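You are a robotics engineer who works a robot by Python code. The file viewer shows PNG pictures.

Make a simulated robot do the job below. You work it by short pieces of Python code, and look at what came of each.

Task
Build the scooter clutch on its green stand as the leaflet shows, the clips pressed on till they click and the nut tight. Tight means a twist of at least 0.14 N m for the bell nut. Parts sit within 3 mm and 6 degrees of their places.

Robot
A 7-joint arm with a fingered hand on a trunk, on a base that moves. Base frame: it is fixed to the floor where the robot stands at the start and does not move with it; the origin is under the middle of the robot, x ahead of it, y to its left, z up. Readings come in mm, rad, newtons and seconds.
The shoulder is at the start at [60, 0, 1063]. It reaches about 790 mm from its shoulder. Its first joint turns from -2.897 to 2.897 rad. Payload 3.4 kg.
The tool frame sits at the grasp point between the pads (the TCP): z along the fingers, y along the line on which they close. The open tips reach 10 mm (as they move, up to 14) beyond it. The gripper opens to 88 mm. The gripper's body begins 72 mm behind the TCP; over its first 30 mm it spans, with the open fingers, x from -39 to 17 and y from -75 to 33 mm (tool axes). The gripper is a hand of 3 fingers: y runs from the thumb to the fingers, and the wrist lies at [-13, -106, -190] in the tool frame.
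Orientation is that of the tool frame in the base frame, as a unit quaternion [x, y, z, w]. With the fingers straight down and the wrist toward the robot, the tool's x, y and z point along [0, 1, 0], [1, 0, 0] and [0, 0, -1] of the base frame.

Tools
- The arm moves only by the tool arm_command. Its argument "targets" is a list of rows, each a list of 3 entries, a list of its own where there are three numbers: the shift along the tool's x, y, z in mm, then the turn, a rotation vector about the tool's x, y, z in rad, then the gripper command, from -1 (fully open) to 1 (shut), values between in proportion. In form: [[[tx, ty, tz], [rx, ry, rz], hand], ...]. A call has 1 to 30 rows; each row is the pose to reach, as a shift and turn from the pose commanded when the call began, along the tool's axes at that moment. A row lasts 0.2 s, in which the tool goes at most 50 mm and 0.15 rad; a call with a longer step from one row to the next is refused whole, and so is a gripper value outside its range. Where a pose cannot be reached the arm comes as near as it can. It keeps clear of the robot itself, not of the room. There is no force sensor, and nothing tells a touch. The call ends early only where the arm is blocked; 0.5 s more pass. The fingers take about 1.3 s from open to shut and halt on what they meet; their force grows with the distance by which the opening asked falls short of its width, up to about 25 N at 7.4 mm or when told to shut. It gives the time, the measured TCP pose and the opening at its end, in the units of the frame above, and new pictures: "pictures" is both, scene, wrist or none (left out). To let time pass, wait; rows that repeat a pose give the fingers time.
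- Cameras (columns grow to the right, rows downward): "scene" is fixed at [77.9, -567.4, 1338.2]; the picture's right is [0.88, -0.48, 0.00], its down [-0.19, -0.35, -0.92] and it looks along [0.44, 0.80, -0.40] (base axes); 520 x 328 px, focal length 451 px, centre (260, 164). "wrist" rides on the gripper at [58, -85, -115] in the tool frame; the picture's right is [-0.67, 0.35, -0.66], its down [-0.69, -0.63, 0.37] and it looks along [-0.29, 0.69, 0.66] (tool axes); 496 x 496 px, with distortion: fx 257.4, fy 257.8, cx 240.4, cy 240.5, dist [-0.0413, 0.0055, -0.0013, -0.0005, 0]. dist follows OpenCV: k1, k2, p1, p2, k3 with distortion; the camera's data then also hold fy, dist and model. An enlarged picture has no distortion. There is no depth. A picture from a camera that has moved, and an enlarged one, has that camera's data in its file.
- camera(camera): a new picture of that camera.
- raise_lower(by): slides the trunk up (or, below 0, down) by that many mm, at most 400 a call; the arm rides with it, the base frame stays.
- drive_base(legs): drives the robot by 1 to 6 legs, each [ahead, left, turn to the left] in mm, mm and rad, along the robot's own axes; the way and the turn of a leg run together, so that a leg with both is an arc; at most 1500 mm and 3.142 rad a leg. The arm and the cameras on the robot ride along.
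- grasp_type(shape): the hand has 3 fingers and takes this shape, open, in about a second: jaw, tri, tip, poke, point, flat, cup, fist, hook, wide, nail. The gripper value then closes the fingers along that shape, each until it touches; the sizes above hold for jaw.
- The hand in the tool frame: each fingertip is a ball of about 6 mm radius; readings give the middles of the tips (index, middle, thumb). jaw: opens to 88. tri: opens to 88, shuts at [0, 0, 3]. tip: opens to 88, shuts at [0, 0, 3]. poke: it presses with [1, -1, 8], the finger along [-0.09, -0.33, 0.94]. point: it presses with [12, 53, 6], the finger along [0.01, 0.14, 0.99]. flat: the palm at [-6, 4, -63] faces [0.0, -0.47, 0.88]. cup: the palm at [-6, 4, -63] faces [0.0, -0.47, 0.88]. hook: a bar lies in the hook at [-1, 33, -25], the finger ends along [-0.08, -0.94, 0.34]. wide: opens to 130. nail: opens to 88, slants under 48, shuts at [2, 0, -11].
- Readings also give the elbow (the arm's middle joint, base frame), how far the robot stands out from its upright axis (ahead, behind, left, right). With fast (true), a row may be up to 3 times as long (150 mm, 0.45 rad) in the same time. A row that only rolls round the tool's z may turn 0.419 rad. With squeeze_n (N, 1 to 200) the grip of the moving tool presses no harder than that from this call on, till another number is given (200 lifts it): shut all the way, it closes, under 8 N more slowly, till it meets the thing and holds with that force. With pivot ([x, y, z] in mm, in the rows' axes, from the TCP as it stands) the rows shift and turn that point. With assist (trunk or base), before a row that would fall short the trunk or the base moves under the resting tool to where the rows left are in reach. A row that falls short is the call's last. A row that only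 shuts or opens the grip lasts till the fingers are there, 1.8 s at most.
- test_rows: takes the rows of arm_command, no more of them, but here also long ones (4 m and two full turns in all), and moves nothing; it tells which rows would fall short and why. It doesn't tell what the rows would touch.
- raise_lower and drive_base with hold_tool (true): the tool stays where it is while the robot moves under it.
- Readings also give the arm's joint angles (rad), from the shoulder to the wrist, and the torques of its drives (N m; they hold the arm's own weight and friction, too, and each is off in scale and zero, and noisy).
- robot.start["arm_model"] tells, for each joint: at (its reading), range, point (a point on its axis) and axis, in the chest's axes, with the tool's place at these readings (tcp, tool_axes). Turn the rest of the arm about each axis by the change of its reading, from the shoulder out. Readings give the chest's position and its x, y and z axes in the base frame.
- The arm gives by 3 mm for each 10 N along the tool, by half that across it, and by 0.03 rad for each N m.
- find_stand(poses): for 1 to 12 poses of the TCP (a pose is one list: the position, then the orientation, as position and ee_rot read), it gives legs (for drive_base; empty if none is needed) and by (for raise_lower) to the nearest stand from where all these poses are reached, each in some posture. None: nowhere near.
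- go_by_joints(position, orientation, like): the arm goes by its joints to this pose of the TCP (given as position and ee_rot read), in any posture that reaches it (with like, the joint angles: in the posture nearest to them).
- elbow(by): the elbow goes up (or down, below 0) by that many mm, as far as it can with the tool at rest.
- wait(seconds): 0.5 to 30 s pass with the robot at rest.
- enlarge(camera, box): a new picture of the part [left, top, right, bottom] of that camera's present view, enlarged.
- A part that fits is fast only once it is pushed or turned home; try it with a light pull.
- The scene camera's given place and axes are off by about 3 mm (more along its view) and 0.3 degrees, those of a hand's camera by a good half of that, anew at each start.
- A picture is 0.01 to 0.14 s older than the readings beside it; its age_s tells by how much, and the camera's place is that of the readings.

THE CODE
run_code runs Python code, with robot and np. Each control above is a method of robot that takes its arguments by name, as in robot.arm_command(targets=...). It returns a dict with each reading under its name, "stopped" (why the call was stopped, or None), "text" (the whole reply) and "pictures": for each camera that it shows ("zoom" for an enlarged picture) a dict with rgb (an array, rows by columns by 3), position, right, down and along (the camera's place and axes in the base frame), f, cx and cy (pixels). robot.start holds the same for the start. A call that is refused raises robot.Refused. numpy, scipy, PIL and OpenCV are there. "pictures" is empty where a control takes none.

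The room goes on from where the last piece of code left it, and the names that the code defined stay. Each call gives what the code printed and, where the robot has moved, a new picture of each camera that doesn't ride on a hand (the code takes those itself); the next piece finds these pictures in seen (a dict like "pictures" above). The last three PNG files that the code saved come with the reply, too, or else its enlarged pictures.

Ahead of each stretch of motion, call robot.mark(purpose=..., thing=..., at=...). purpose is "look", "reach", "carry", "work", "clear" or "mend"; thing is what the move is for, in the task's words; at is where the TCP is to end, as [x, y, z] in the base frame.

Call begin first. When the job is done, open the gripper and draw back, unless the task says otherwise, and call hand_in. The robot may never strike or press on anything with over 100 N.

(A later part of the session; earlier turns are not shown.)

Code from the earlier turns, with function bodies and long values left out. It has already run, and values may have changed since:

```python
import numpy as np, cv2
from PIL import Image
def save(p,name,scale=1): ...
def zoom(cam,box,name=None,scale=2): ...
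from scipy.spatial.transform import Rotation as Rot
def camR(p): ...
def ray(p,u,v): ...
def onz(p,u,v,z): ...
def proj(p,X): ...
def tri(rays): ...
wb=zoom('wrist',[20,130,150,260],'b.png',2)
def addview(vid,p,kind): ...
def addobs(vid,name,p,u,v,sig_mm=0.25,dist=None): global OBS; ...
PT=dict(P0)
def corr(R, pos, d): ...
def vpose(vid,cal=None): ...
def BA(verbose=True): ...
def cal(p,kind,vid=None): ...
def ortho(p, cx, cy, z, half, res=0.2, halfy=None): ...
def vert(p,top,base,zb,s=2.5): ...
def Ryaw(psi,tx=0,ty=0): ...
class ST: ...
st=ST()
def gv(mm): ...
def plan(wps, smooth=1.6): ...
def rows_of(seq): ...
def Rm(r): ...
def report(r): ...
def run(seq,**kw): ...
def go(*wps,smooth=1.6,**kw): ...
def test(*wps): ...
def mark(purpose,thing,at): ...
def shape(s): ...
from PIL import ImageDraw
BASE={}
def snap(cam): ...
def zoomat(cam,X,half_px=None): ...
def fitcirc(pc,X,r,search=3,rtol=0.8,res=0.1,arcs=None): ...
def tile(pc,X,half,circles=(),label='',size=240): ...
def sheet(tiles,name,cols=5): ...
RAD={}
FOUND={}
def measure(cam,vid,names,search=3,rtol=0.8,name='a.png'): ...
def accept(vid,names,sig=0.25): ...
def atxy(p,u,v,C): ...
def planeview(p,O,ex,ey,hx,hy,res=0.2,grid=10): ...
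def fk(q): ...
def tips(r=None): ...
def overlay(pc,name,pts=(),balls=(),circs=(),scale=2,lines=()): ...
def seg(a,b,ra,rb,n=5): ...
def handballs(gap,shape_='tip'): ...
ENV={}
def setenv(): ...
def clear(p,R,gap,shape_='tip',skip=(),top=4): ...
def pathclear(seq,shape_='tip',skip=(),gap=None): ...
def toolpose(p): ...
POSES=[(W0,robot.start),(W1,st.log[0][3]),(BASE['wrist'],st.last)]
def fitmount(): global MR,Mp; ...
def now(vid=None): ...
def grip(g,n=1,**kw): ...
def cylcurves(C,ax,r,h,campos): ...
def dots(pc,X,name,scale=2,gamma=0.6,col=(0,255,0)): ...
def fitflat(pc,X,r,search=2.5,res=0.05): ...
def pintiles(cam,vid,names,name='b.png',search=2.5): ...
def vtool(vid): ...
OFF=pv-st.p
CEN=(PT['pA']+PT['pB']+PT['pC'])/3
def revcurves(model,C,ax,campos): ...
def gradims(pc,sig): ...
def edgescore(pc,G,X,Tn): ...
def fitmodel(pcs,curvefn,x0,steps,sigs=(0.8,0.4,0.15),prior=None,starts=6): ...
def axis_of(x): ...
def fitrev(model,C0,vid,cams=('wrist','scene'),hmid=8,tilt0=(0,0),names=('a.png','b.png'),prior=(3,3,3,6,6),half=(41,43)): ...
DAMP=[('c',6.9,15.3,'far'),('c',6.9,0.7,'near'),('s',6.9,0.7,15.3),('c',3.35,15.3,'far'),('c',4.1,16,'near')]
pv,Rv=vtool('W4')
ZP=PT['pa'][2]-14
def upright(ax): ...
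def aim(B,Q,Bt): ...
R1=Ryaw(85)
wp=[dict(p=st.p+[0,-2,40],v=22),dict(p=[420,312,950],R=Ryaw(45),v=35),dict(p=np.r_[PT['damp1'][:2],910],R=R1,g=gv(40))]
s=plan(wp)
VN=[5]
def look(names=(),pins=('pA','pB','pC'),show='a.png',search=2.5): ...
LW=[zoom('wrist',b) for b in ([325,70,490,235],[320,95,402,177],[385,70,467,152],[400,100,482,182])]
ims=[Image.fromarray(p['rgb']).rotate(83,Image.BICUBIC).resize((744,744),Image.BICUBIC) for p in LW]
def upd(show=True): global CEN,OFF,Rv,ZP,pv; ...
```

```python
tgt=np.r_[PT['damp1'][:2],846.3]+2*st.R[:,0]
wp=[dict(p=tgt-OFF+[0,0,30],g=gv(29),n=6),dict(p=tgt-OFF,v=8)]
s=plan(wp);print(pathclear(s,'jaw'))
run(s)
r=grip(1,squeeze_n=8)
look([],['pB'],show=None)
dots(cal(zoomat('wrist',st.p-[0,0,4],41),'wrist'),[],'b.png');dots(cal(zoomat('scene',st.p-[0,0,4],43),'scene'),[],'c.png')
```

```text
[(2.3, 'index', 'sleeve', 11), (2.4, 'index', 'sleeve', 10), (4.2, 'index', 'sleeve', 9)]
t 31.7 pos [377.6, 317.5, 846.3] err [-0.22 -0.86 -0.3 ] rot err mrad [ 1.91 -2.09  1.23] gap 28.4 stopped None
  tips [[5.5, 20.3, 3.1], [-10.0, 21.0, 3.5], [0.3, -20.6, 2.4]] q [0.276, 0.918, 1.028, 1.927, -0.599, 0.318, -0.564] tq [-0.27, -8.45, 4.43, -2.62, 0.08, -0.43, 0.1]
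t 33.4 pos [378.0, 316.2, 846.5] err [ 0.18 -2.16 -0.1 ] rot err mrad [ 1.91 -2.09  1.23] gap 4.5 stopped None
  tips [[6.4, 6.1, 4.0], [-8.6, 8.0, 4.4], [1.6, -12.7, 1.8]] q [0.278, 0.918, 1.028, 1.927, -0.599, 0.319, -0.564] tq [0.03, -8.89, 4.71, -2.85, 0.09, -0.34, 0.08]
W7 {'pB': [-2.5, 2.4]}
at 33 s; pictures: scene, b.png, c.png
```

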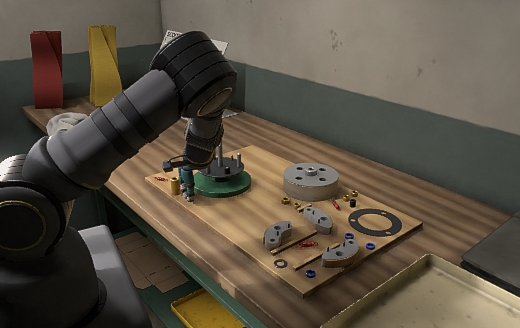

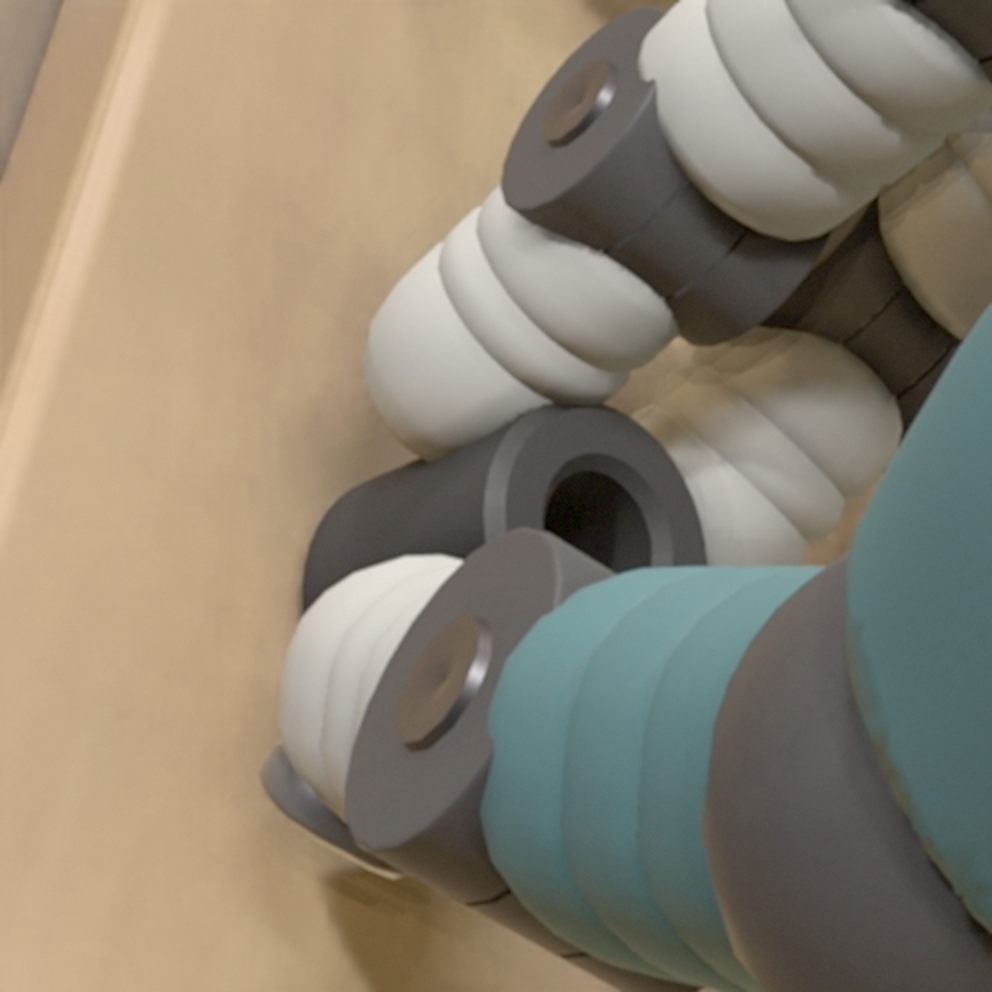

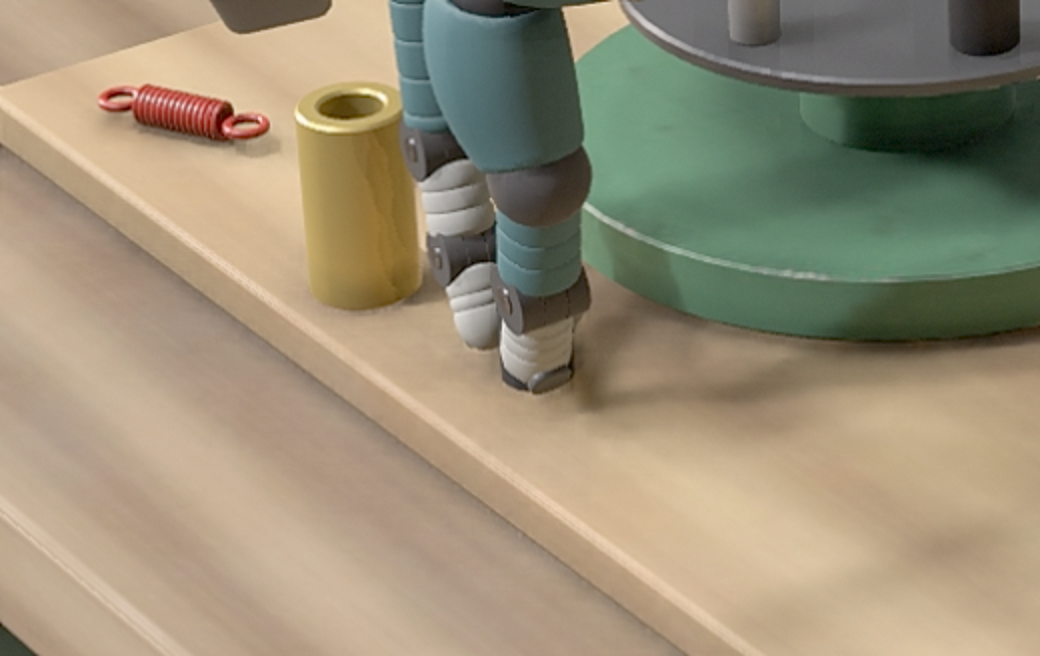

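```python
hold=Rv.T@(np.r_[PT['damp1'][:2],833]-(st.p+OFF))+[0,-1,0];print(hold)
R1=Ryaw(108);tg=PT['pc']+[0,0,5]-R1@hold
wp=[dict(p=st.p+[-3,-2,55],v=28),dict(p=[398,360,940],R=R1,v=35),dict(p=tg-OFF+[-3,2,18],v=25),dict(p=tg-OFF,v=12)]
s=plan(wp);print(pathclear(s,'jaw',gap=8));test(*wp)
mark('carry','damper',tg-[0,0,19])
r=run(s)
look([],['pA','pB','pC','pb'],show='b.png')
save(BASE['wrist'],'c.png',2)
x=fitrev(DAMP,st.p+OFF+st.R@hold,st.vid);print(x[:3]-PT['pc'])
```

```text
[-1.99 -1.02 13.3 ]
[(9.2, 'index', 'sleeve', 0), (11.0, 'thumb', 'pc', 9), (14.4, 'thumb', 'pc', 8)]
every row is in reach
fingertips at the last pose, as now bent (base frame): [[431.0, 389.0, 912.0], [445.0, 395.0, 912.0], [441.0, 373.0, 914.0]]
t 35.9 pos [439.0, 385.8, 914.4] err [ 0.84 -0.23 -2.  ] rot err mrad [-2.6   3.64 -0.96] gap 5.3 stopped None
  tips [[5.7, 6.8, 2.6], [-9.0, 7.4, 3.3], [0.6, -10.8, 2.2]] q [0.002, 1.21, 1.21, 1.176, -0.541, 1.002, -1.026] tq [-0.06, -11.76, 5.27, -2.71, 0.34, -0.12, 0.01]
W8 {'pA': [0.2, -0.1], 'pB': [0.5, -0.1], 'pC': [2.5, -1.3], 'pb': [0.2, -0.0]}
fit bottom [440.33 385.3  902.47] tilt deg (top toward +x,+y) [2.06 0.95] score 0.233
[-0.07  0.31  4.67]
at 36 s; pictures: scene, b.png, c.png, a.png
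```

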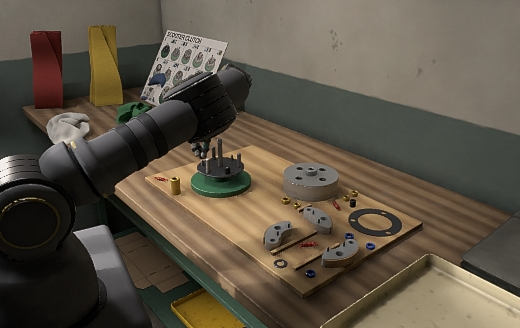

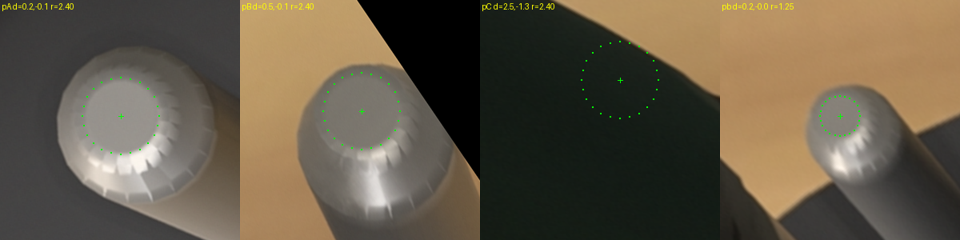

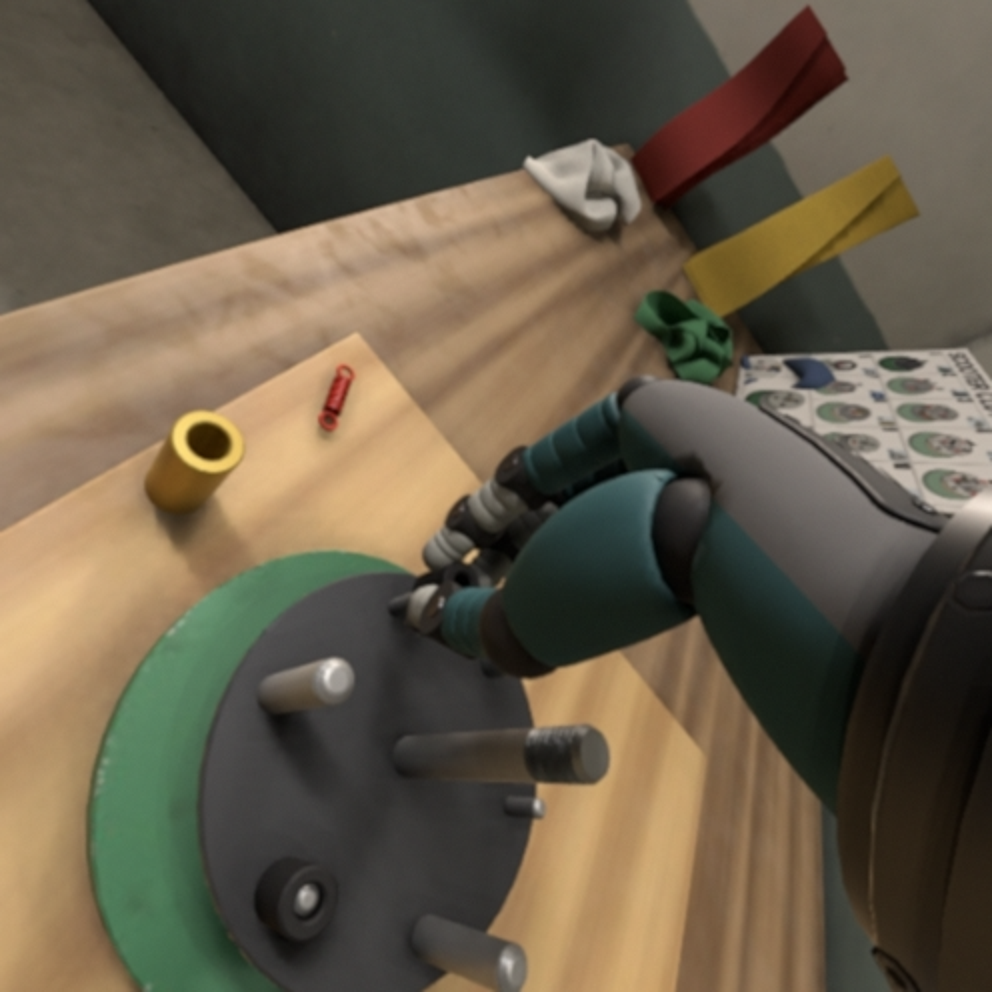

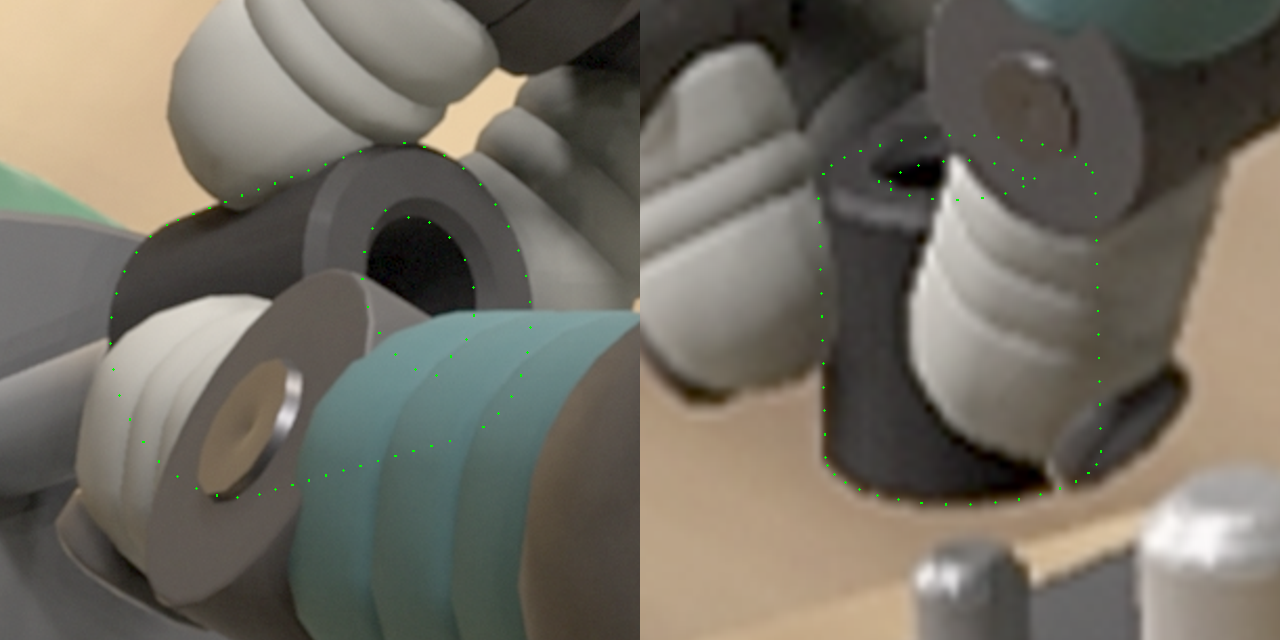

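```python
accept(st.vid,['pA','pB','pb'],0.1);BA(False);upd()
p1,R1=aim(x[:3],upright(axis_of(x*[1,1,1,.6,.6])),PT['pc']+[0,0,2.5]);p2=p1-[0,0,2.5+13.7]
r=go(dict(p=p1,R=R1,n=1),dict(p=p1-[0,0,6],v=4),dict(p=p2,v=6),smooth=1)
mark('clear','damper',st.p+[0,0,50])
grip(gv(22))
snap('wrist');snap('scene')
sheet([dots(cal(zoomat('wrist',st.p-[0,0,4],41),'wrist'),[],None,scale=1.3),dots(cal(zoomat('scene',st.p-[0,0,4],22),'scene'),[],None,scale=1.3)],'a.png')
R1=Ryaw(-10);tgt=np.r_[PT['damp3'][:2],846.3]+2*R1[:,0]
wp=[dict(p=st.p+[-3,2,45],v=22),dict(p=[440,370,990],R=Ryaw(90)),dict(p=[640,160,950],R=Ryaw(5),g=gv(29)),dict(p=tgt-OFF+[0,0,35],R=R1)]
s=plan(wp);print(pathclear(s,'jaw',skip=('pc',)));test(*wp)
```

```text
OFF [ 0.45 -1.03 -0.46] rot [-2.61  5.21  0.63] CEN [477.88 359.9  919.53]
t 37.5 pos [437.0, 384.3, 896.6] err [-1.03 -1.24 -1.39] rot err mrad [-0.55  0.82  1.02] gap 5.3 stopped None
  tips [[5.7, 6.8, 2.6], [-9.0, 7.4, 3.3], [0.6, -10.8, 2.2]] q [0.026, 1.246, 1.22, 1.227, -0.602, 0.941, -1.021] tq [0.18, -11.71, 5.34, -2.04, 0.32, -0.26, 0.08]
t 38.7 pos [436.8, 384.3, 896.6] err [-1.23 -1.24 -1.39] rot err mrad [-0.55  0.82  1.02] gap 21.0 stopped None
  tips [[4.6, 15.9, 3.1], [-9.2, 16.6, 3.6], [0.4, -18.2, 2.9]] q [0.026, 1.246, 1.218, 1.227, -0.602, 0.941, -1.019] tq [0.04, -11.96, 5.58, -2.53, 0.3, -0.22, 0.08]
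[(9.8, 'thumb', 'pA', 0), (17.5, 'thumb', 'pA', 1), (20.4, 'middle', 'shaft', 6)]
every row is in reach
fingertips at the last pose, as now bent (base frame): [[712.0, 121.0, 878.0], [711.0, 107.0, 877.0], [678.0, 122.0, 878.0]]
at 39 s; pictures: scene, a.png
```

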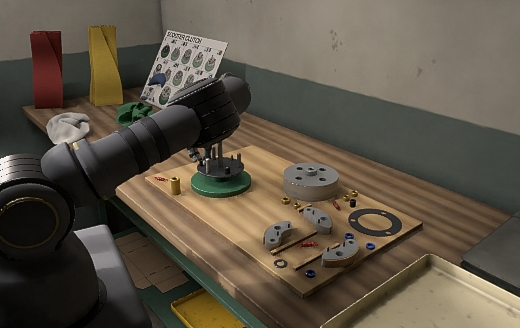

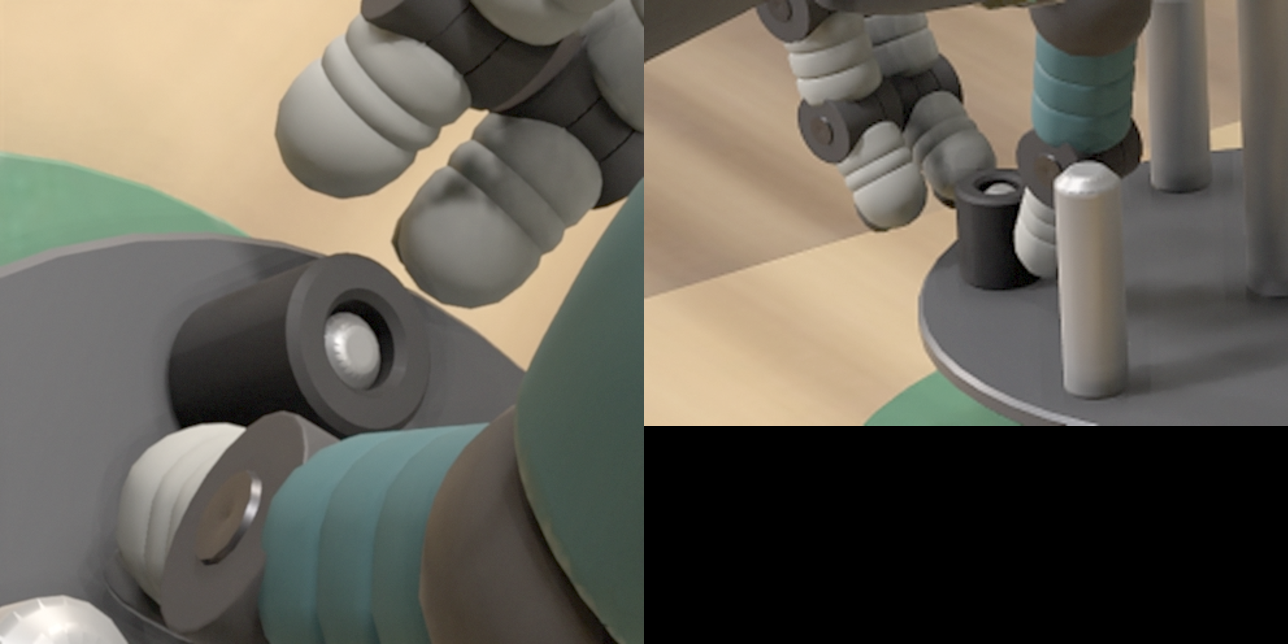

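```python
mark('reach','damper',tgt)
r=run(s)
look(['damp3','sp2','sp3','bellhub','bellh3','bellh4','nut','sp1','ringh1','ringh2','ringh3','clip2','shB_piv'],[],show='a.png')
save(BASE['wrist'],'b.png',2)
```

```text
t 43.4 pos [696.3, 118.2, 882.2] err [ 0.8  -1.71  0.44] rot err mrad [-3.86  4.6   0.38] gap 28.0 stopped None
  tips [[5.3, 19.9, 3.4], [-8.6, 20.8, 4.0], [0.5, -20.6, 1.5]] q [-0.113, 1.072, 0.248, 0.906, -0.724, 0.667, 0.806] tq [-0.25, -14.23, 0.89, -5.46, -0.14, -0.22, 0.11]
W9 {'damp3': [0.0, -0.8], 'sp2': [-0.2, -0.8], 'sp3': [0.0, -0.9], 'bellh4': [0.0, -0.7], 'ringh1': [0.0, -1.0], 'ringh2': [0.2, -0.5], 'ringh3': [0.0, -1.2], 'clip2': [-0.4, -1.4]}
at 43 s; pictures: scene, a.png, b.png
```

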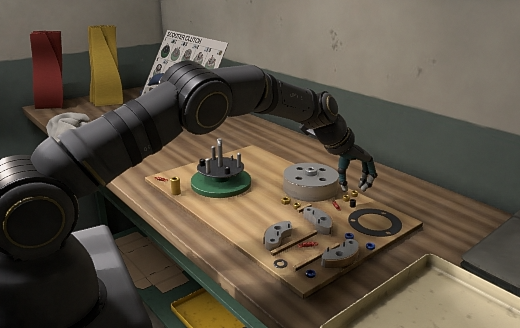

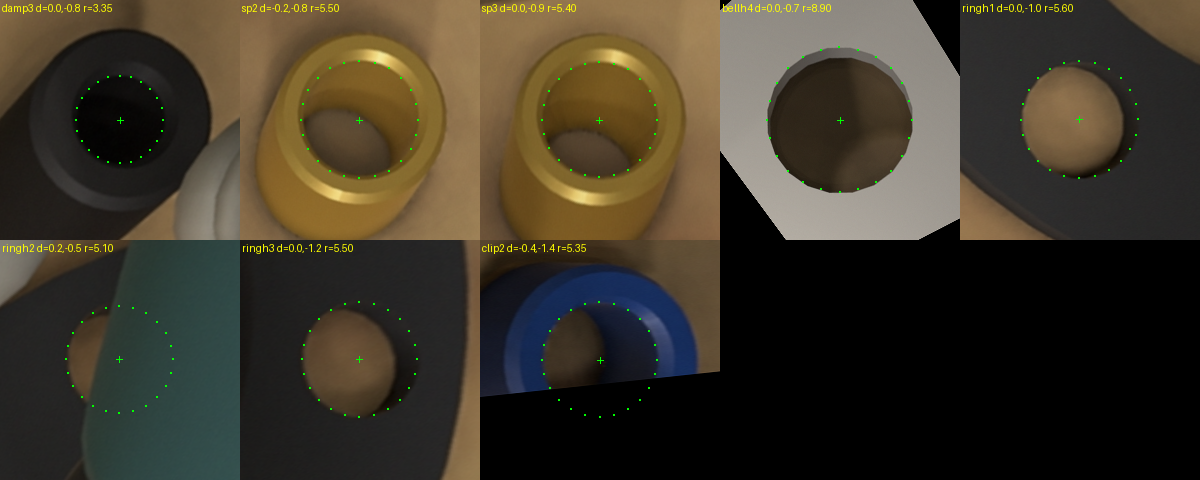

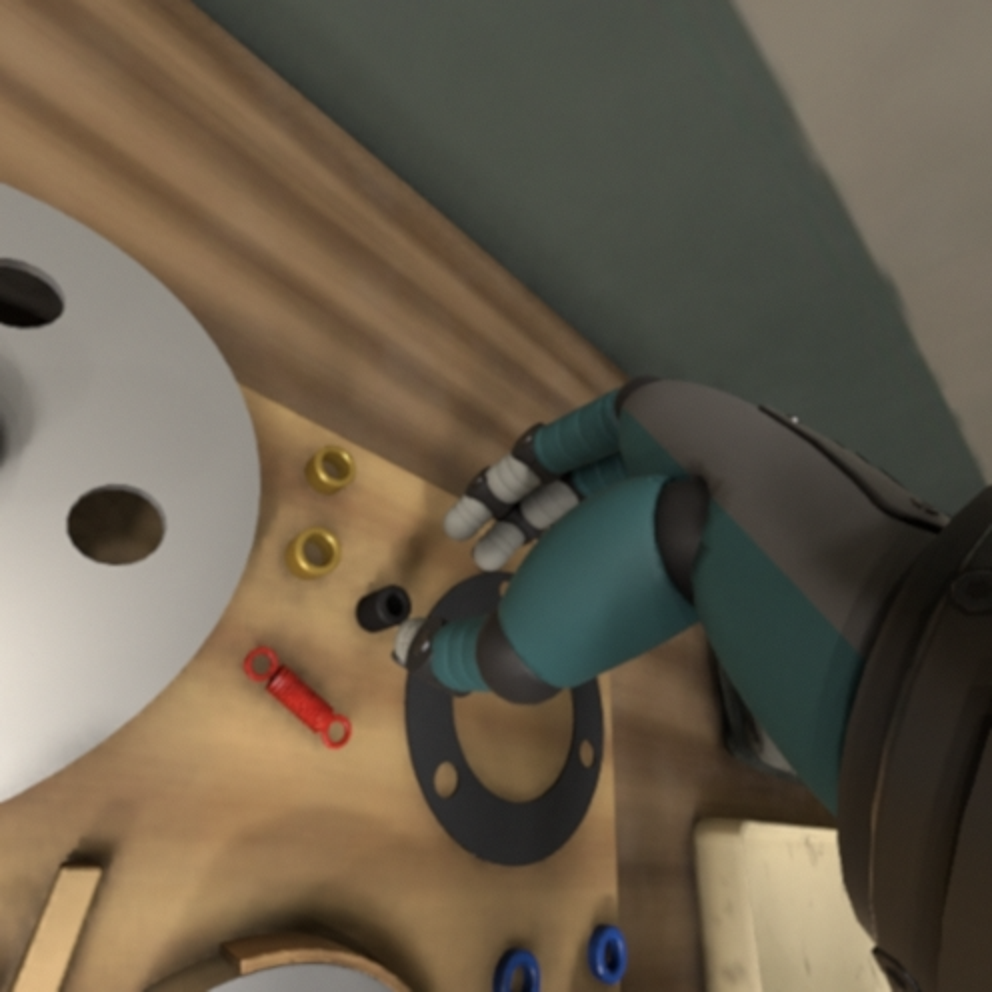

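```python
accept(st.vid,['damp3','sp2','sp3','bellh4','ringh1','ringh3'],0.12);BA(False);upd()
Xs=(PT['sprB1']+PT['sprB2'])/2
SPB=(zoomat('wrist',Xs),st.vid)
def topview(pc,X,half,res,grid=5,halfy=None): return planeview(pc,X,[0,-1,0],[-1,0,0],halfy or half,half,res,grid)
print(Xs,PT['sprB1'],PT['sprB2']);topview(cal(SPB[0],'wrist',st.vid),Xs,24,0.06).save('c.png')
tgt=np.r_[PT['damp3'][:2],846.3]+2*st.R[:,0]
go(dict(p=tgt-OFF+[0,0,18],v=12),dict(p=tgt-OFF,v=9))
r=grip(1,squeeze_n=8)
assert 3<r['finger_gap']<9
hold=np.array([-2,-1,13.3])
R1=Ryaw(-12);tg=PT['pb']+[0,0,5]-R1@hold
wp=[dict(p=st.p+[0,0,65],v=30),dict(p=[590,330,965],R=R1),dict(p=tg-OFF+[6,0,30],v=30),dict(p=tg-OFF,v=12)]
s=plan(wp);print(pathclear(s,'jaw',gap=8))
assert pathclear(s,'jaw',gap=8)[0][0]>3
mark('carry','damper',tg-[0,0,19])
r=run(s)
look([],['pA','pB','pC','pc'],show='b.png')
x=fitrev(DAMP,st.p+OFF+st.R@hold,st.vid);print(x[:3]-PT['pb'])
```

```text
OFF [-0.3  -1.63  0.3 ] rot [-2.57  5.3  -0.19] CEN [477.85 359.78 919.5 ]
[659.05 130.42 837.66] [663.16 146.   837.41] [654.93 114.84 837.9 ]
t 44.9 pos [697.0, 118.7, 845.9] err [ 0.91 -1.59 -0.1 ] rot err mrad [-3.86  4.6   0.38] gap 28.0 stopped None
  tips [[5.3, 19.9, 3.4], [-8.6, 20.8, 4.0], [0.5, -20.6, 1.5]] q [-0.133, 1.148, 0.215, 0.885, -0.737, 0.611, 0.841] tq [0.51, -14.49, 1.23, -5.27, -0.11, -0.23, 0.02]
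t 46.3 pos [697.1, 118.5, 845.9] err [ 1.01 -1.79 -0.1 ] rot err mrad [-3.86  4.6   0.38] gap 5.0 stopped None
  tips [[5.3, 6.2, 4.5], [-9.9, 6.8, 3.2], [0.1, -12.6, 2.8]] q [-0.133, 1.148, 0.215, 0.883, -0.737, 0.611, 0.841] tq [0.04, -14.33, 0.97, -4.86, -0.18, -0.36, 0.09]
[(10.9, 'thumb', 'pb', 15), (14.0, 'thumb', 'pb', 14), (20.0, 'thumb', 'shaft', 13)]
t 50.2 pos [520.6, 381.6, 913.4] err [ 0.5  -1.46 -2.34] rot err mrad [-4.07  1.85  4.05] gap 6.4 stopped None
  tips [[6.4, 6.0, 2.8], [-9.5, 6.9, 3.1], [0.2, -11.7, 2.4]] q [-0.742, 0.922, 0.168, 1.051, -0.843, 0.984, 1.442] tq [-0.34, -13.43, 0.94, -5.09, -0.28, -0.03, 0.03]
W10 {'pA': [-0.2, 0.3], 'pB': [-1.0, -2.0], 'pC': [0.0, 0.2], 'pc': [0.0, 0.3]}
fit bottom [518.45 380.96 902.28] tilt deg (top toward +x,+y) [ 4.43 -1.22] score 0.282
[0.05 1.28 4.55]
at 50 s; pictures: scene, c.png, b.png, a.png
```

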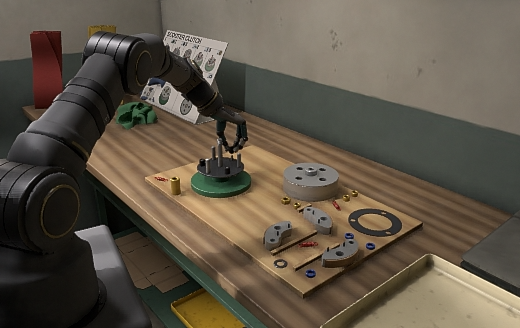

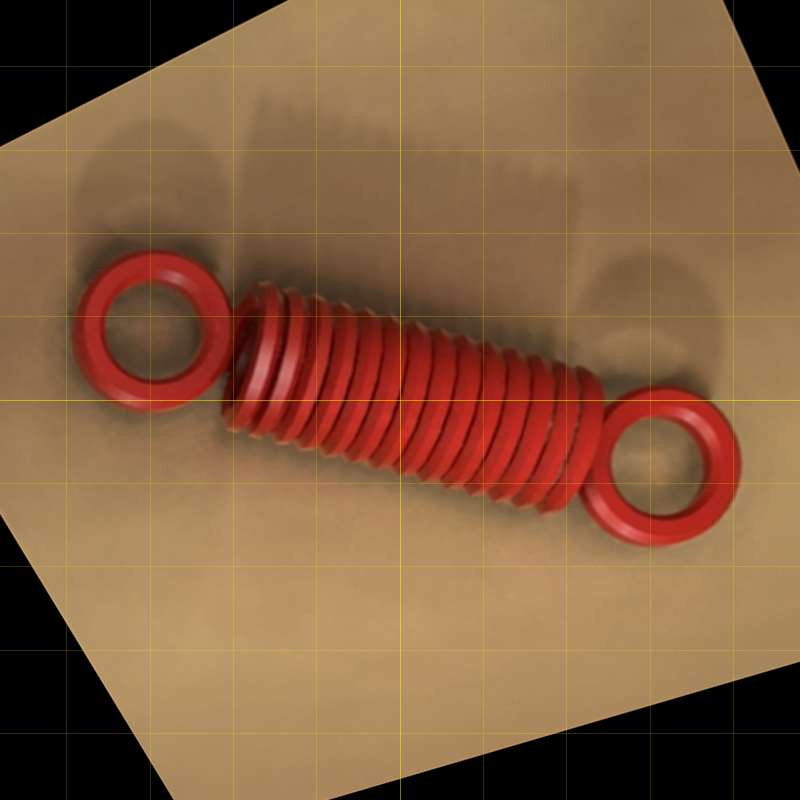

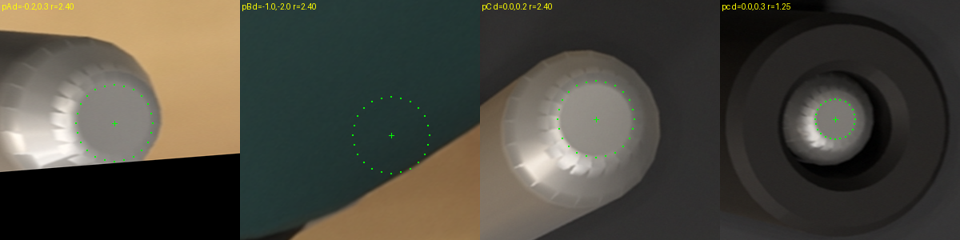

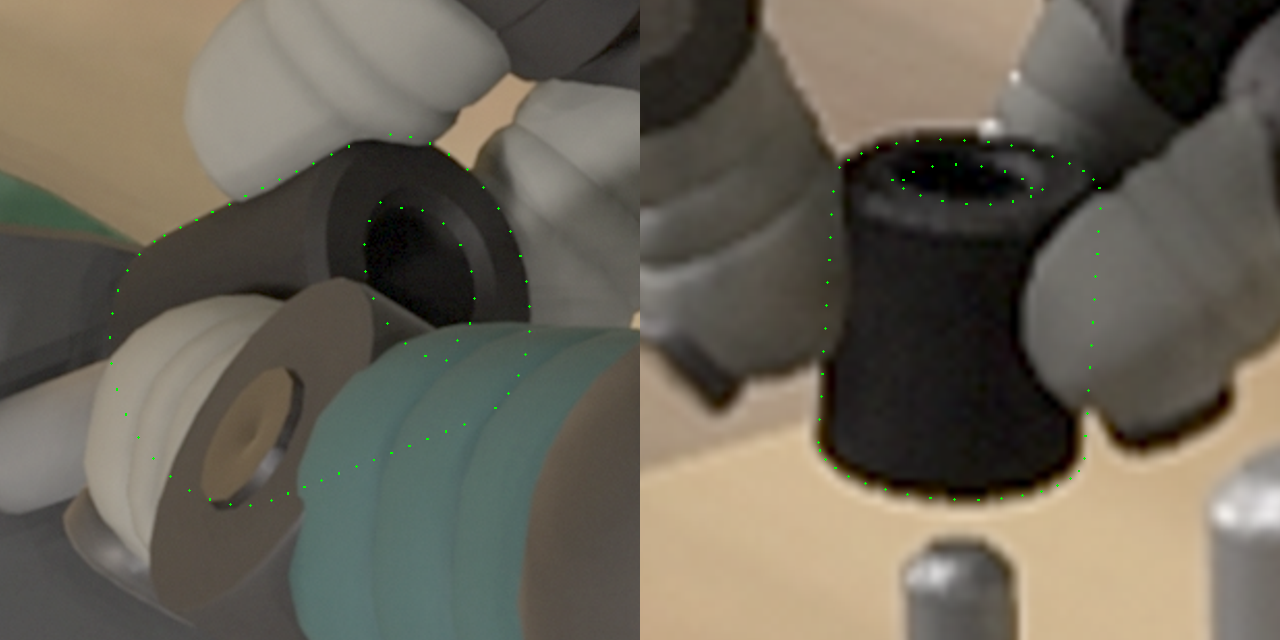

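```python
accept(st.vid,['pA','pC','pc'],0.12);BA(False);upd()
x=fitrev(DAMP,x[:3],st.vid,tilt0=x[3:]);print(x[:3]-PT['pb'])
p1,R1=aim(x[:3],upright(axis_of(x*[1,1,1,.8,.8])),PT['pb']+[0,0,2.5]);p2=p1-[0,0,2.5+13.9]
print(clear(p2,R1,23,'jaw',skip=('pb','plate')))
r=go(dict(p=p1,R=R1,n=1),dict(p=p1-[0,0,6],v=4),dict(p=p2,v=6),smooth=1)
mark('clear','damper',st.p+[0,0,50])
grip(gv(22))
def peek(X=None,name='a.png',hw=41,hs=22,gamma=0.7):
    snap('wrist');snap('scene');X=st.p-[0,0,4] if X is None else X
    a=dots(cal(zoomat('wrist',X,hw),'wrist'),[],None,scale=1.3,gamma=gamma);b=dots(cal(zoomat('scene',X,hs),'scene'),[],None,scale=1.966,gamma=gamma)
    im=Image.new('RGB',(a.width+800,a.height));im.paste(a,(0,0));im.paste(b.crop((111,0,911,644)),(a.width,0));im.save(name)
peek()
```

```text
OFF [ 0.14 -1.57 -0.75] rot [-1.68  4.    6.84] CEN [477.9  359.86 919.48]
fit bottom [518.07 381.04 902.54] tilt deg (top toward +x,+y) [ 5.92 -1.84] score 0.281
[-0.39  1.28  4.83]
[(5.1, 'thumb', 'pC'), (13.4, 'thumb', 'shaft'), (16.4, 'palm', 'shaft'), (25.6, 'flange', 'shaft')]
t 51.8 pos [519.4, 381.3, 896.6] err [ 0.01 -0.82 -0.47] rot err mrad [-2.54  3.1  -2.02] gap 5.8 stopped None
  tips [[5.4, 5.6, 2.3], [-9.5, 6.9, 3.1], [1.4, -12.3, 2.1]] q [-0.808, 0.927, 0.093, 1.129, -0.934, 0.925, 1.585] tq [-0.34, -13.31, 0.0, -4.77, -0.42, -0.11, 0.11]
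t 53.1 pos [519.3, 381.3, 896.4] err [-0.09 -0.82 -0.67] rot err mrad [-0.99  4.36 -1.97] gap 19.7 stopped None
  tips [[4.6, 17.3, 4.0], [-9.5, 17.6, 4.2], [1.3, -18.3, 2.8]] q [-0.808, 0.927, 0.093, 1.129, -0.934, 0.925, 1.585] tq [0.1, -13.67, 0.28, -4.88, -0.36, -0.05, 0.06]
at 53 s; pictures: scene, a.png
```

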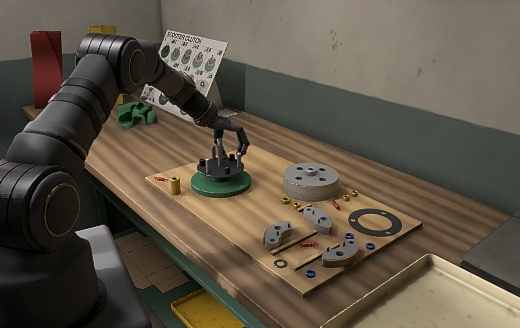

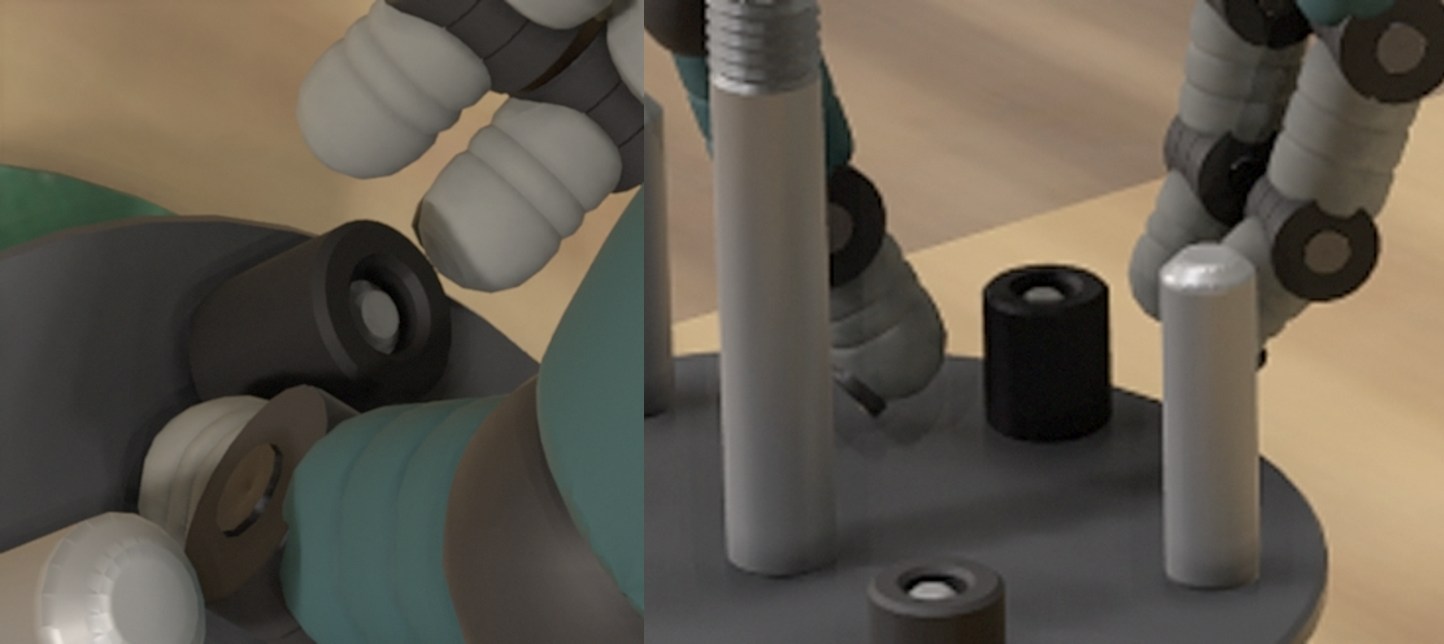

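```python
def shoeframe(piv,big):
    d=(big-piv)[:2];a=np.arctan2(d[1],d[0])-np.radians(-120);R=Rot.from_rotvec([0,0,a]).as_matrix()
    O=(piv+big)/2-R@np.array([34.5,-19.92,0]);return O,R,np.degrees(a)
for k in 'ABC':
    O,R,a=shoeframe(PT['sh%s_piv'%k],PT['sh%s_big'%k]);print(k,O,a,np.linalg.norm(PT['sh%s_piv'%k]-PT['sh%s_big'%k]),[R.T@(PT['sh%s_p%d'%(k,i)]-O) for i in(1,2)])
O,R,a=shoeframe(PT['shA_piv'],PT['shA_big'])
planeview(cal(wb,'wrist','W0'),O+R@[20,-20,0],R[:,0],-R[:,1],50,50,0.1,10).save('a.png')
O,R,a=shoeframe(PT['shC_piv'],PT['shC_big'])
planeview(cal(zoomat('scene',PT['shC_big']),'scene'),O+R@[20,-20,0],R[:,0],-R[:,1],50,50,0.1,10).save('b.png')
for n in['pA','pB','pC','pa','pb','pc']: d=PT[n]-CEN;print(n,PT[n],np.linalg.norm(d[:2]),np.degrees(np.arctan2(d[1],d[0])))
x=fitrev(DAMP,np.r_[PT['pa'][:2],ZP],st.vid,cams=('scene',),prior=(.2,.2,3,1,1),names=('c.png',))
```

```text
A [497.62  51.17 850.58] 166.43173098853177 46.20575344223989 [array([ 31.72, -14.07,   8.47]), array([  1.83, -35.3 ,   8.47])]
B [544.99  97.68 850.6 ] 37.87358098161812 46.21676321224867 [array([ 31.27, -13.94,   8.44]), array([  1.23, -34.81,   8.44])]
C [544.48  10.62 850.59] -36.31905457783493 46.205402084213496 [array([ 31.09, -14.17,   8.46]), array([  1.29, -35.1 ,   8.47])]
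pA [436.96 338.86 919.47] 46.01472592001181 -152.84485014542582
pB [516.51 334.82 919.5 ] 46.02024431101889 -32.960989347876755
pC [480.23 405.9  919.47] 46.09824280658342 87.10301670505461
pa [474.96 314.94 897.75] 45.01904260744322 -93.73989833577774
pb [518.46 379.76 897.7 ] 45.18408856118811 26.13302809967265
pc [440.57 384.95 897.71] 44.98047751181898 146.09561974336236
fit bottom [475.25 314.79 882.46] tilt deg (top toward +x,+y) [ 0.86 -0.62] score 0.334
at 53 s; pictures: a.png, b.png, c.png
```

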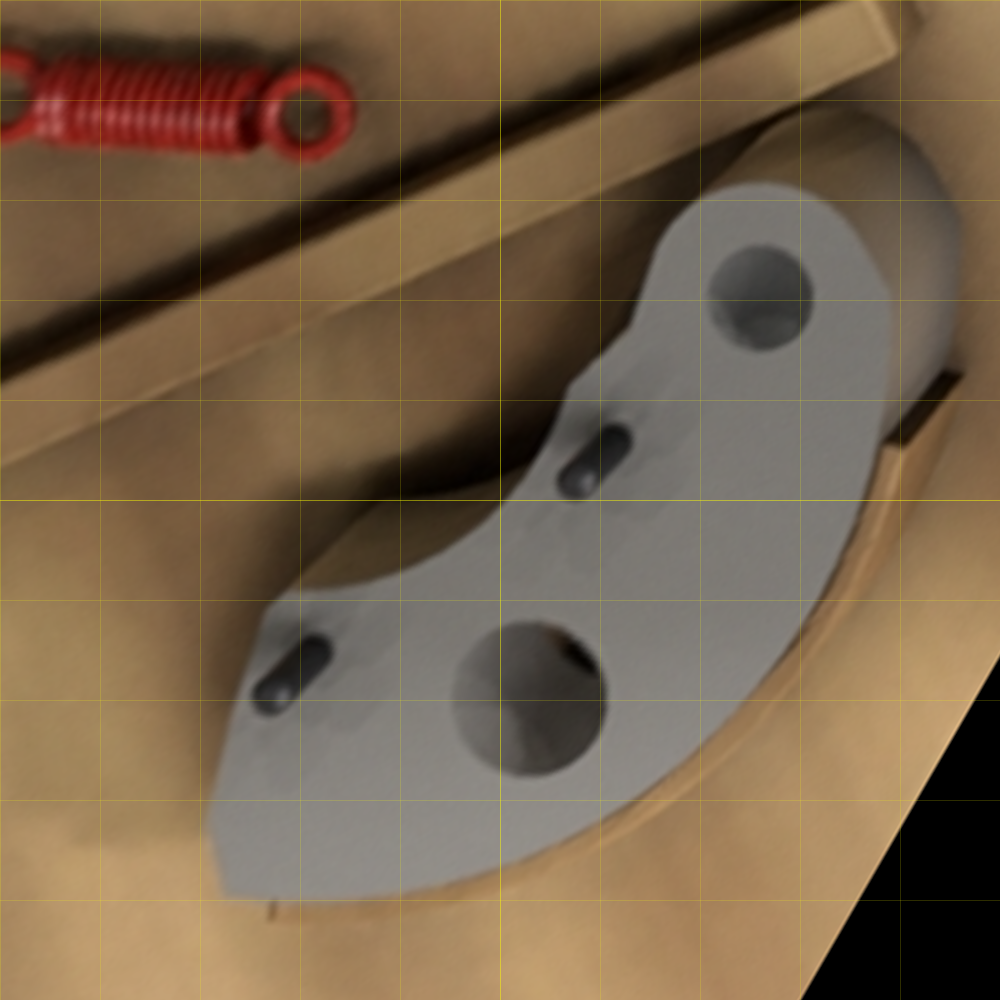

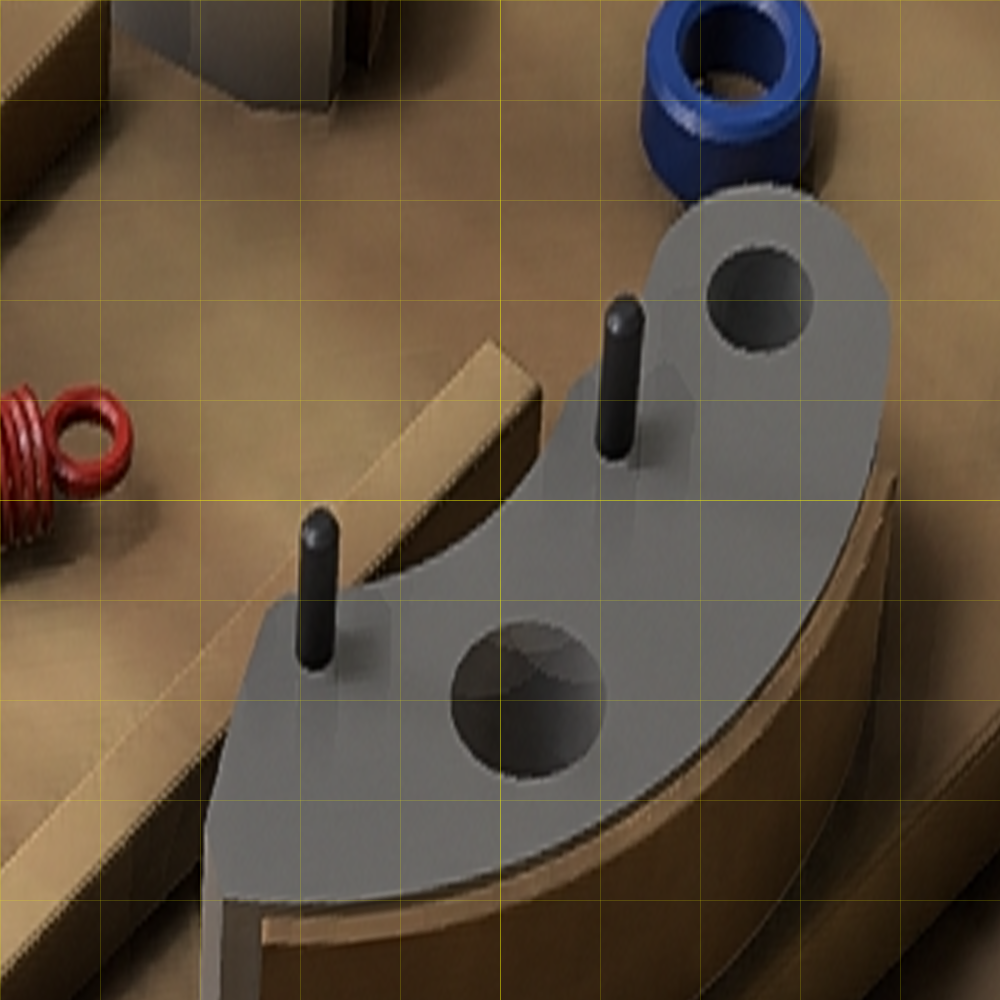

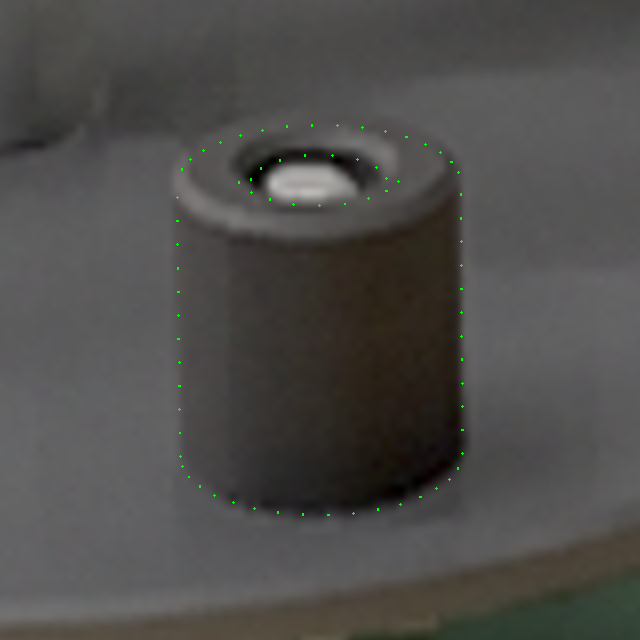

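```python
ZB=832.6
def upd(show=True):
    global CEN,ZP,OFF,pv,Rv
    CEN=(PT['pA']+PT['pB']+PT['pC'])/3;ZP=PT['pa'][2]-15;setenv();ENV['shaft']=(CEN[:2],6,ZP+72)
    for n in['pa','pb','pc']: ENV[n]=(PT[n][:2],7,ZP+16)
    pv,Rv=vtool(st.vid);OFF=pv-st.p
    if show: print('OFF',OFF,'rot',Rot.from_matrix(Rv@st.R.T).as_rotvec()*1e3,'CEN',CEN)
upd()
def pol(r,a,z=0): return np.array([r*np.cos(np.radians(a)),r*np.sin(np.radians(a)),z])
PIV=pol(46,0);BIG=pol(45,-61)
def Rz(a): return Rot.from_rotvec([0,0,np.radians(a)]).as_matrix()
def shoeframe(piv,big):
    d=(big-piv)[:2];e=BIG-PIV;a=np.degrees(np.arctan2(d[1],d[0])-np.arctan2(e[1],e[0]));R=Rz(a)
    return (piv+big)/2-R@(PIV+BIG)/2,R,a
for k in 'ABC':
    O,R,a=shoeframe(PT['sh%s_piv'%k],PT['sh%s_big'%k]);print(k,O,a,[R.T@(PT['sh%s_p%d'%(k,i)]-O) for i in(1,2)])
def arc(r,a0,a1,z=0,c=(0,0,0),step=1.0):
    n=max(3,int(abs(np.radians(a1-a0))*r/step));t=np.radians(np.linspace(a0,a1,n))
    return np.array(c)+np.stack([r*np.cos(t),r*np.sin(t),0*t+z],1),np.stack([-np.sin(t),np.cos(t),0*t],1)
def line(A,B,step=1.0):
    A=np.array(A,float);B=np.array(B,float);L=np.linalg.norm(B-A);s=np.linspace(0,1,max(2,int(L/step)))[:,None]
    return A+s*(B-A),np.repeat(((B-A)/L)[None],len(s),0)
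def cat(cs): return np.concatenate([c[0] for c in cs]),np.concatenate([c[1] for c in cs])
PEG1=pol(34.2,-25);PEG2=pol(34.6,-89)
SHOETOP=cat([arc(5.35,0,360,c=PIV,step=.7),arc(7.85,0,360,c=BIG,step=.7),arc(28,-20,-94),arc(59,-2,-97),arc(11.3,30,150,c=PIV)])
O,R,a=shoeframe(PT['shA_piv'],PT['shA_big'])
im=planeview(cal(wb,'wrist','W0'),O+R@[20,-20,0],R[:,0],-R[:,1],50,50,0.1,10);d=ImageDraw.Draw(im)
for X in list(SHOETOP[0])+[PEG1,PEG2]+list(arc(61.5,-14,-92)[0]): u,v=(X[0]+30)*10,(30-X[1])*10;d.ellipse([u-1.5,v-1.5,u+1.5,v+1.5],fill=(0,255,0))
im.save('a.png')
def handballs(gap,shape_='tip'):
    h=gap/2+6; d=h-21.7; B={}
    B['thumb']=seg((0,-28,-75),(0,-33-0.2*d,-58),13,13,3)+seg((0,-37-0.4*d,-45),(0,-37-0.4*d,-45),10.3,10.3,1)+seg((0,-35.5-0.45*d,-38),(0,-31-0.7*d,-16),8.4,8,6)+seg((0,-31-0.7*d,-16),(0,-h,2),7.5,6.5)
    e=h-14
    xi=1 if shape_ in('tip','nail') else 5
    B['index']=seg((9,25,-62),(xi+2,27+0.6*e,-25),7,7)+seg((xi+2,27+0.6*e,-25),(xi+1,21+0.9*e,-11),7,7,3)+seg((xi+1,21+0.9*e,-11),(xi,h,2),7,6.3,3)
    if shape_ in('tip','nail'): B['middle']=seg((-14,27,-62),(-12,27,-24),8,8)+seg((-12,27,-24),(-9,2,-27),8,8)+seg((-9,2,-27),(-8,-3,-40),8,6.5,3)
    else: B['middle']=seg((-14,25,-62),(-11,27+0.6*e,-25),7,7)+seg((-11,27+0.6*e,-25),(-10,21+0.9*e,-11),7,7,3)+seg((-10,21+0.9*e,-11),(-9,h,2),7,6.3,3)
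    B['palm']=sum([seg((x,22,-68),(x2,-35,-98),9,16) for x,x2 in[(8,2),(-4,-12),(-16,-24)]],[])
    B['flange']=seg((-13,-58,-128),(-13,-106,-190),46,50)
    B['cam']=[(np.array([61,-92,-122.]),24)]
    return B
def shoegrasp(O,a,inside,ang=-50,tx=0,ty=0,skew=0,depth=6):
    # O: shoe origin at its top face; returns TCP pose
    R=Ryaw(a+ang+skew+(0 if inside=='thumb' else 180),tx,ty)
    mid=O+pol(44.75,a+ang,-depth)
    return mid-R@np.array([-1,0,3.]),R
Oc=np.r_[CEN[:2],ZP+18]
for ins in['thumb','fingers']:
  for tx in[-6,0,6]:
    for ty in([-22,-15,0,15,22] if ins=='thumb' else [0]):
        p,R=shoegrasp(Oc,87,ins,tx=tx,ty=ty);print(ins,tx,ty,R[:,2],clear(p,R,31,'jaw',skip=('plate','pb'),top=2),clear(p,R,40,'jaw',skip=('plate','pb'),top=1))
```

```text
OFF [ 0.84 -0.63 17.91] rot [23.69 86.74  6.71] CEN [477.9  359.86 919.48]
A [497.83  52.33 850.58] 168.0004963716842 [array([ 31.29, -13.75,   8.47]), array([  0.83, -34.16,   8.47])]
B [545.76  96.79 850.6 ] 39.44234636477054 [array([ 30.85, -13.61,   8.44]), array([  0.24, -33.66,   8.44])]
C [543.84   9.63 850.59] -34.750289194682516 [array([ 30.66, -13.84,   8.46]), array([  0.3 , -33.95,   8.47])]
thumb -6 -22 [ 0.31 -0.24 -0.92] [(-0.0, 'thumb', 'shaft'), (18.3, 'thumb', 'pC')] [(-2.4, 'thumb', 'shaft')]
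thumb -6 -15 [ 0.24 -0.14 -0.96] [(-3.1, 'thumb', 'shaft'), (19.2, 'palm', 'shaft')] [(-4.0, 'thumb', 'shaft')]
thumb -6 0 [ 0.08  0.06 -0.99] [(-13.3, 'thumb', 'shaft'), (17.9, 'palm', 'shaft')] [(-14.7, 'thumb', 'shaft')]
thumb -6 15 [-0.07  0.27 -0.96] [(-4.9, 'thumb', 'shaft'), (19.9, 'palm', 'shaft')] [(-5.4, 'thumb', 'shaft')]
thumb -6 22 [-0.14  0.36 -0.92] [(-1.3, 'thumb', 'shaft'), (19.2, 'thumb', 'pB')] [(-3.5, 'thumb', 'shaft')]
thumb 0 -22 [ 0.23 -0.3  -0.93] [(2.1, 'thumb', 'shaft'), (16.2, 'thumb', 'pC')] [(-0.6, 'thumb', 'shaft')]
thumb 0 -15 [ 0.16 -0.21 -0.97] [(-0.8, 'thumb', 'shaft'), (19.3, 'thumb', 'pC')] [(-1.8, 'thumb', 'shaft')]
thumb 0 0 [ 0.  0. -1.] [(-8.4, 'thumb', 'shaft'), (23.4, 'thumb', 'pC')] [(-10.2, 'thumb', 'shaft')]
thumb 0 15 [-0.16  0.21 -0.97] [(-2.4, 'thumb', 'shaft'), (23.6, 'thumb', 'pB')] [(-3.4, 'thumb', 'shaft')]
thumb 0 22 [-0.23  0.3  -0.93] [(1.1, 'thumb', 'shaft'), (19.3, 'thumb', 'pB')] [(-1.6, 'thumb', 'shaft')]
thumb 6 -22 [ 0.14 -0.36 -0.92] [(4.2, 'thumb', 'shaft'), (14.6, 'thumb', 'pC')] [(1.5, 'thumb', 'shaft')]
thumb 6 -15 [ 0.07 -0.27 -0.96] [(2.7, 'thumb', 'shaft'), (17.8, 'thumb', 'pC')] [(0.4, 'thumb', 'shaft')]
thumb 6 0 [-0.08 -0.06 -0.99] [(-3.2, 'thumb', 'shaft'), (23.4, 'thumb', 'pC')] [(-5.0, 'thumb', 'shaft')]
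thumb 6 15 [-0.24  0.14 -0.96] [(1.4, 'thumb', 'shaft'), (23.8, 'thumb', 'pB')] [(-0.4, 'thumb', 'shaft')]
thumb 6 22 [-0.31  0.24 -0.92] [(3.4, 'thumb', 'shaft'), (19.6, 'thumb', 'pB')] [(0.6, 'thumb', 'shaft')]
fingers -6 0 [-0.08 -0.06 -0.99] [(5.2, 'index', 'shaft'), (6.2, 'middle', 'shaft')] [(2.8, 'index', 'shaft')]
fingers 0 0 [ 0.  0. -1.] [(2.5, 'index', 'shaft'), (3.6, 'middle', 'shaft')] [(0.2, 'index', 'shaft')]
fingers 6 0 [ 0.08  0.06 -0.99] [(0.2, 'index', 'shaft'), (1.5, 'middle', 'shaft')] [(-1.8, 'index', 'shaft')]
at 53 s; pictures: a.png
```

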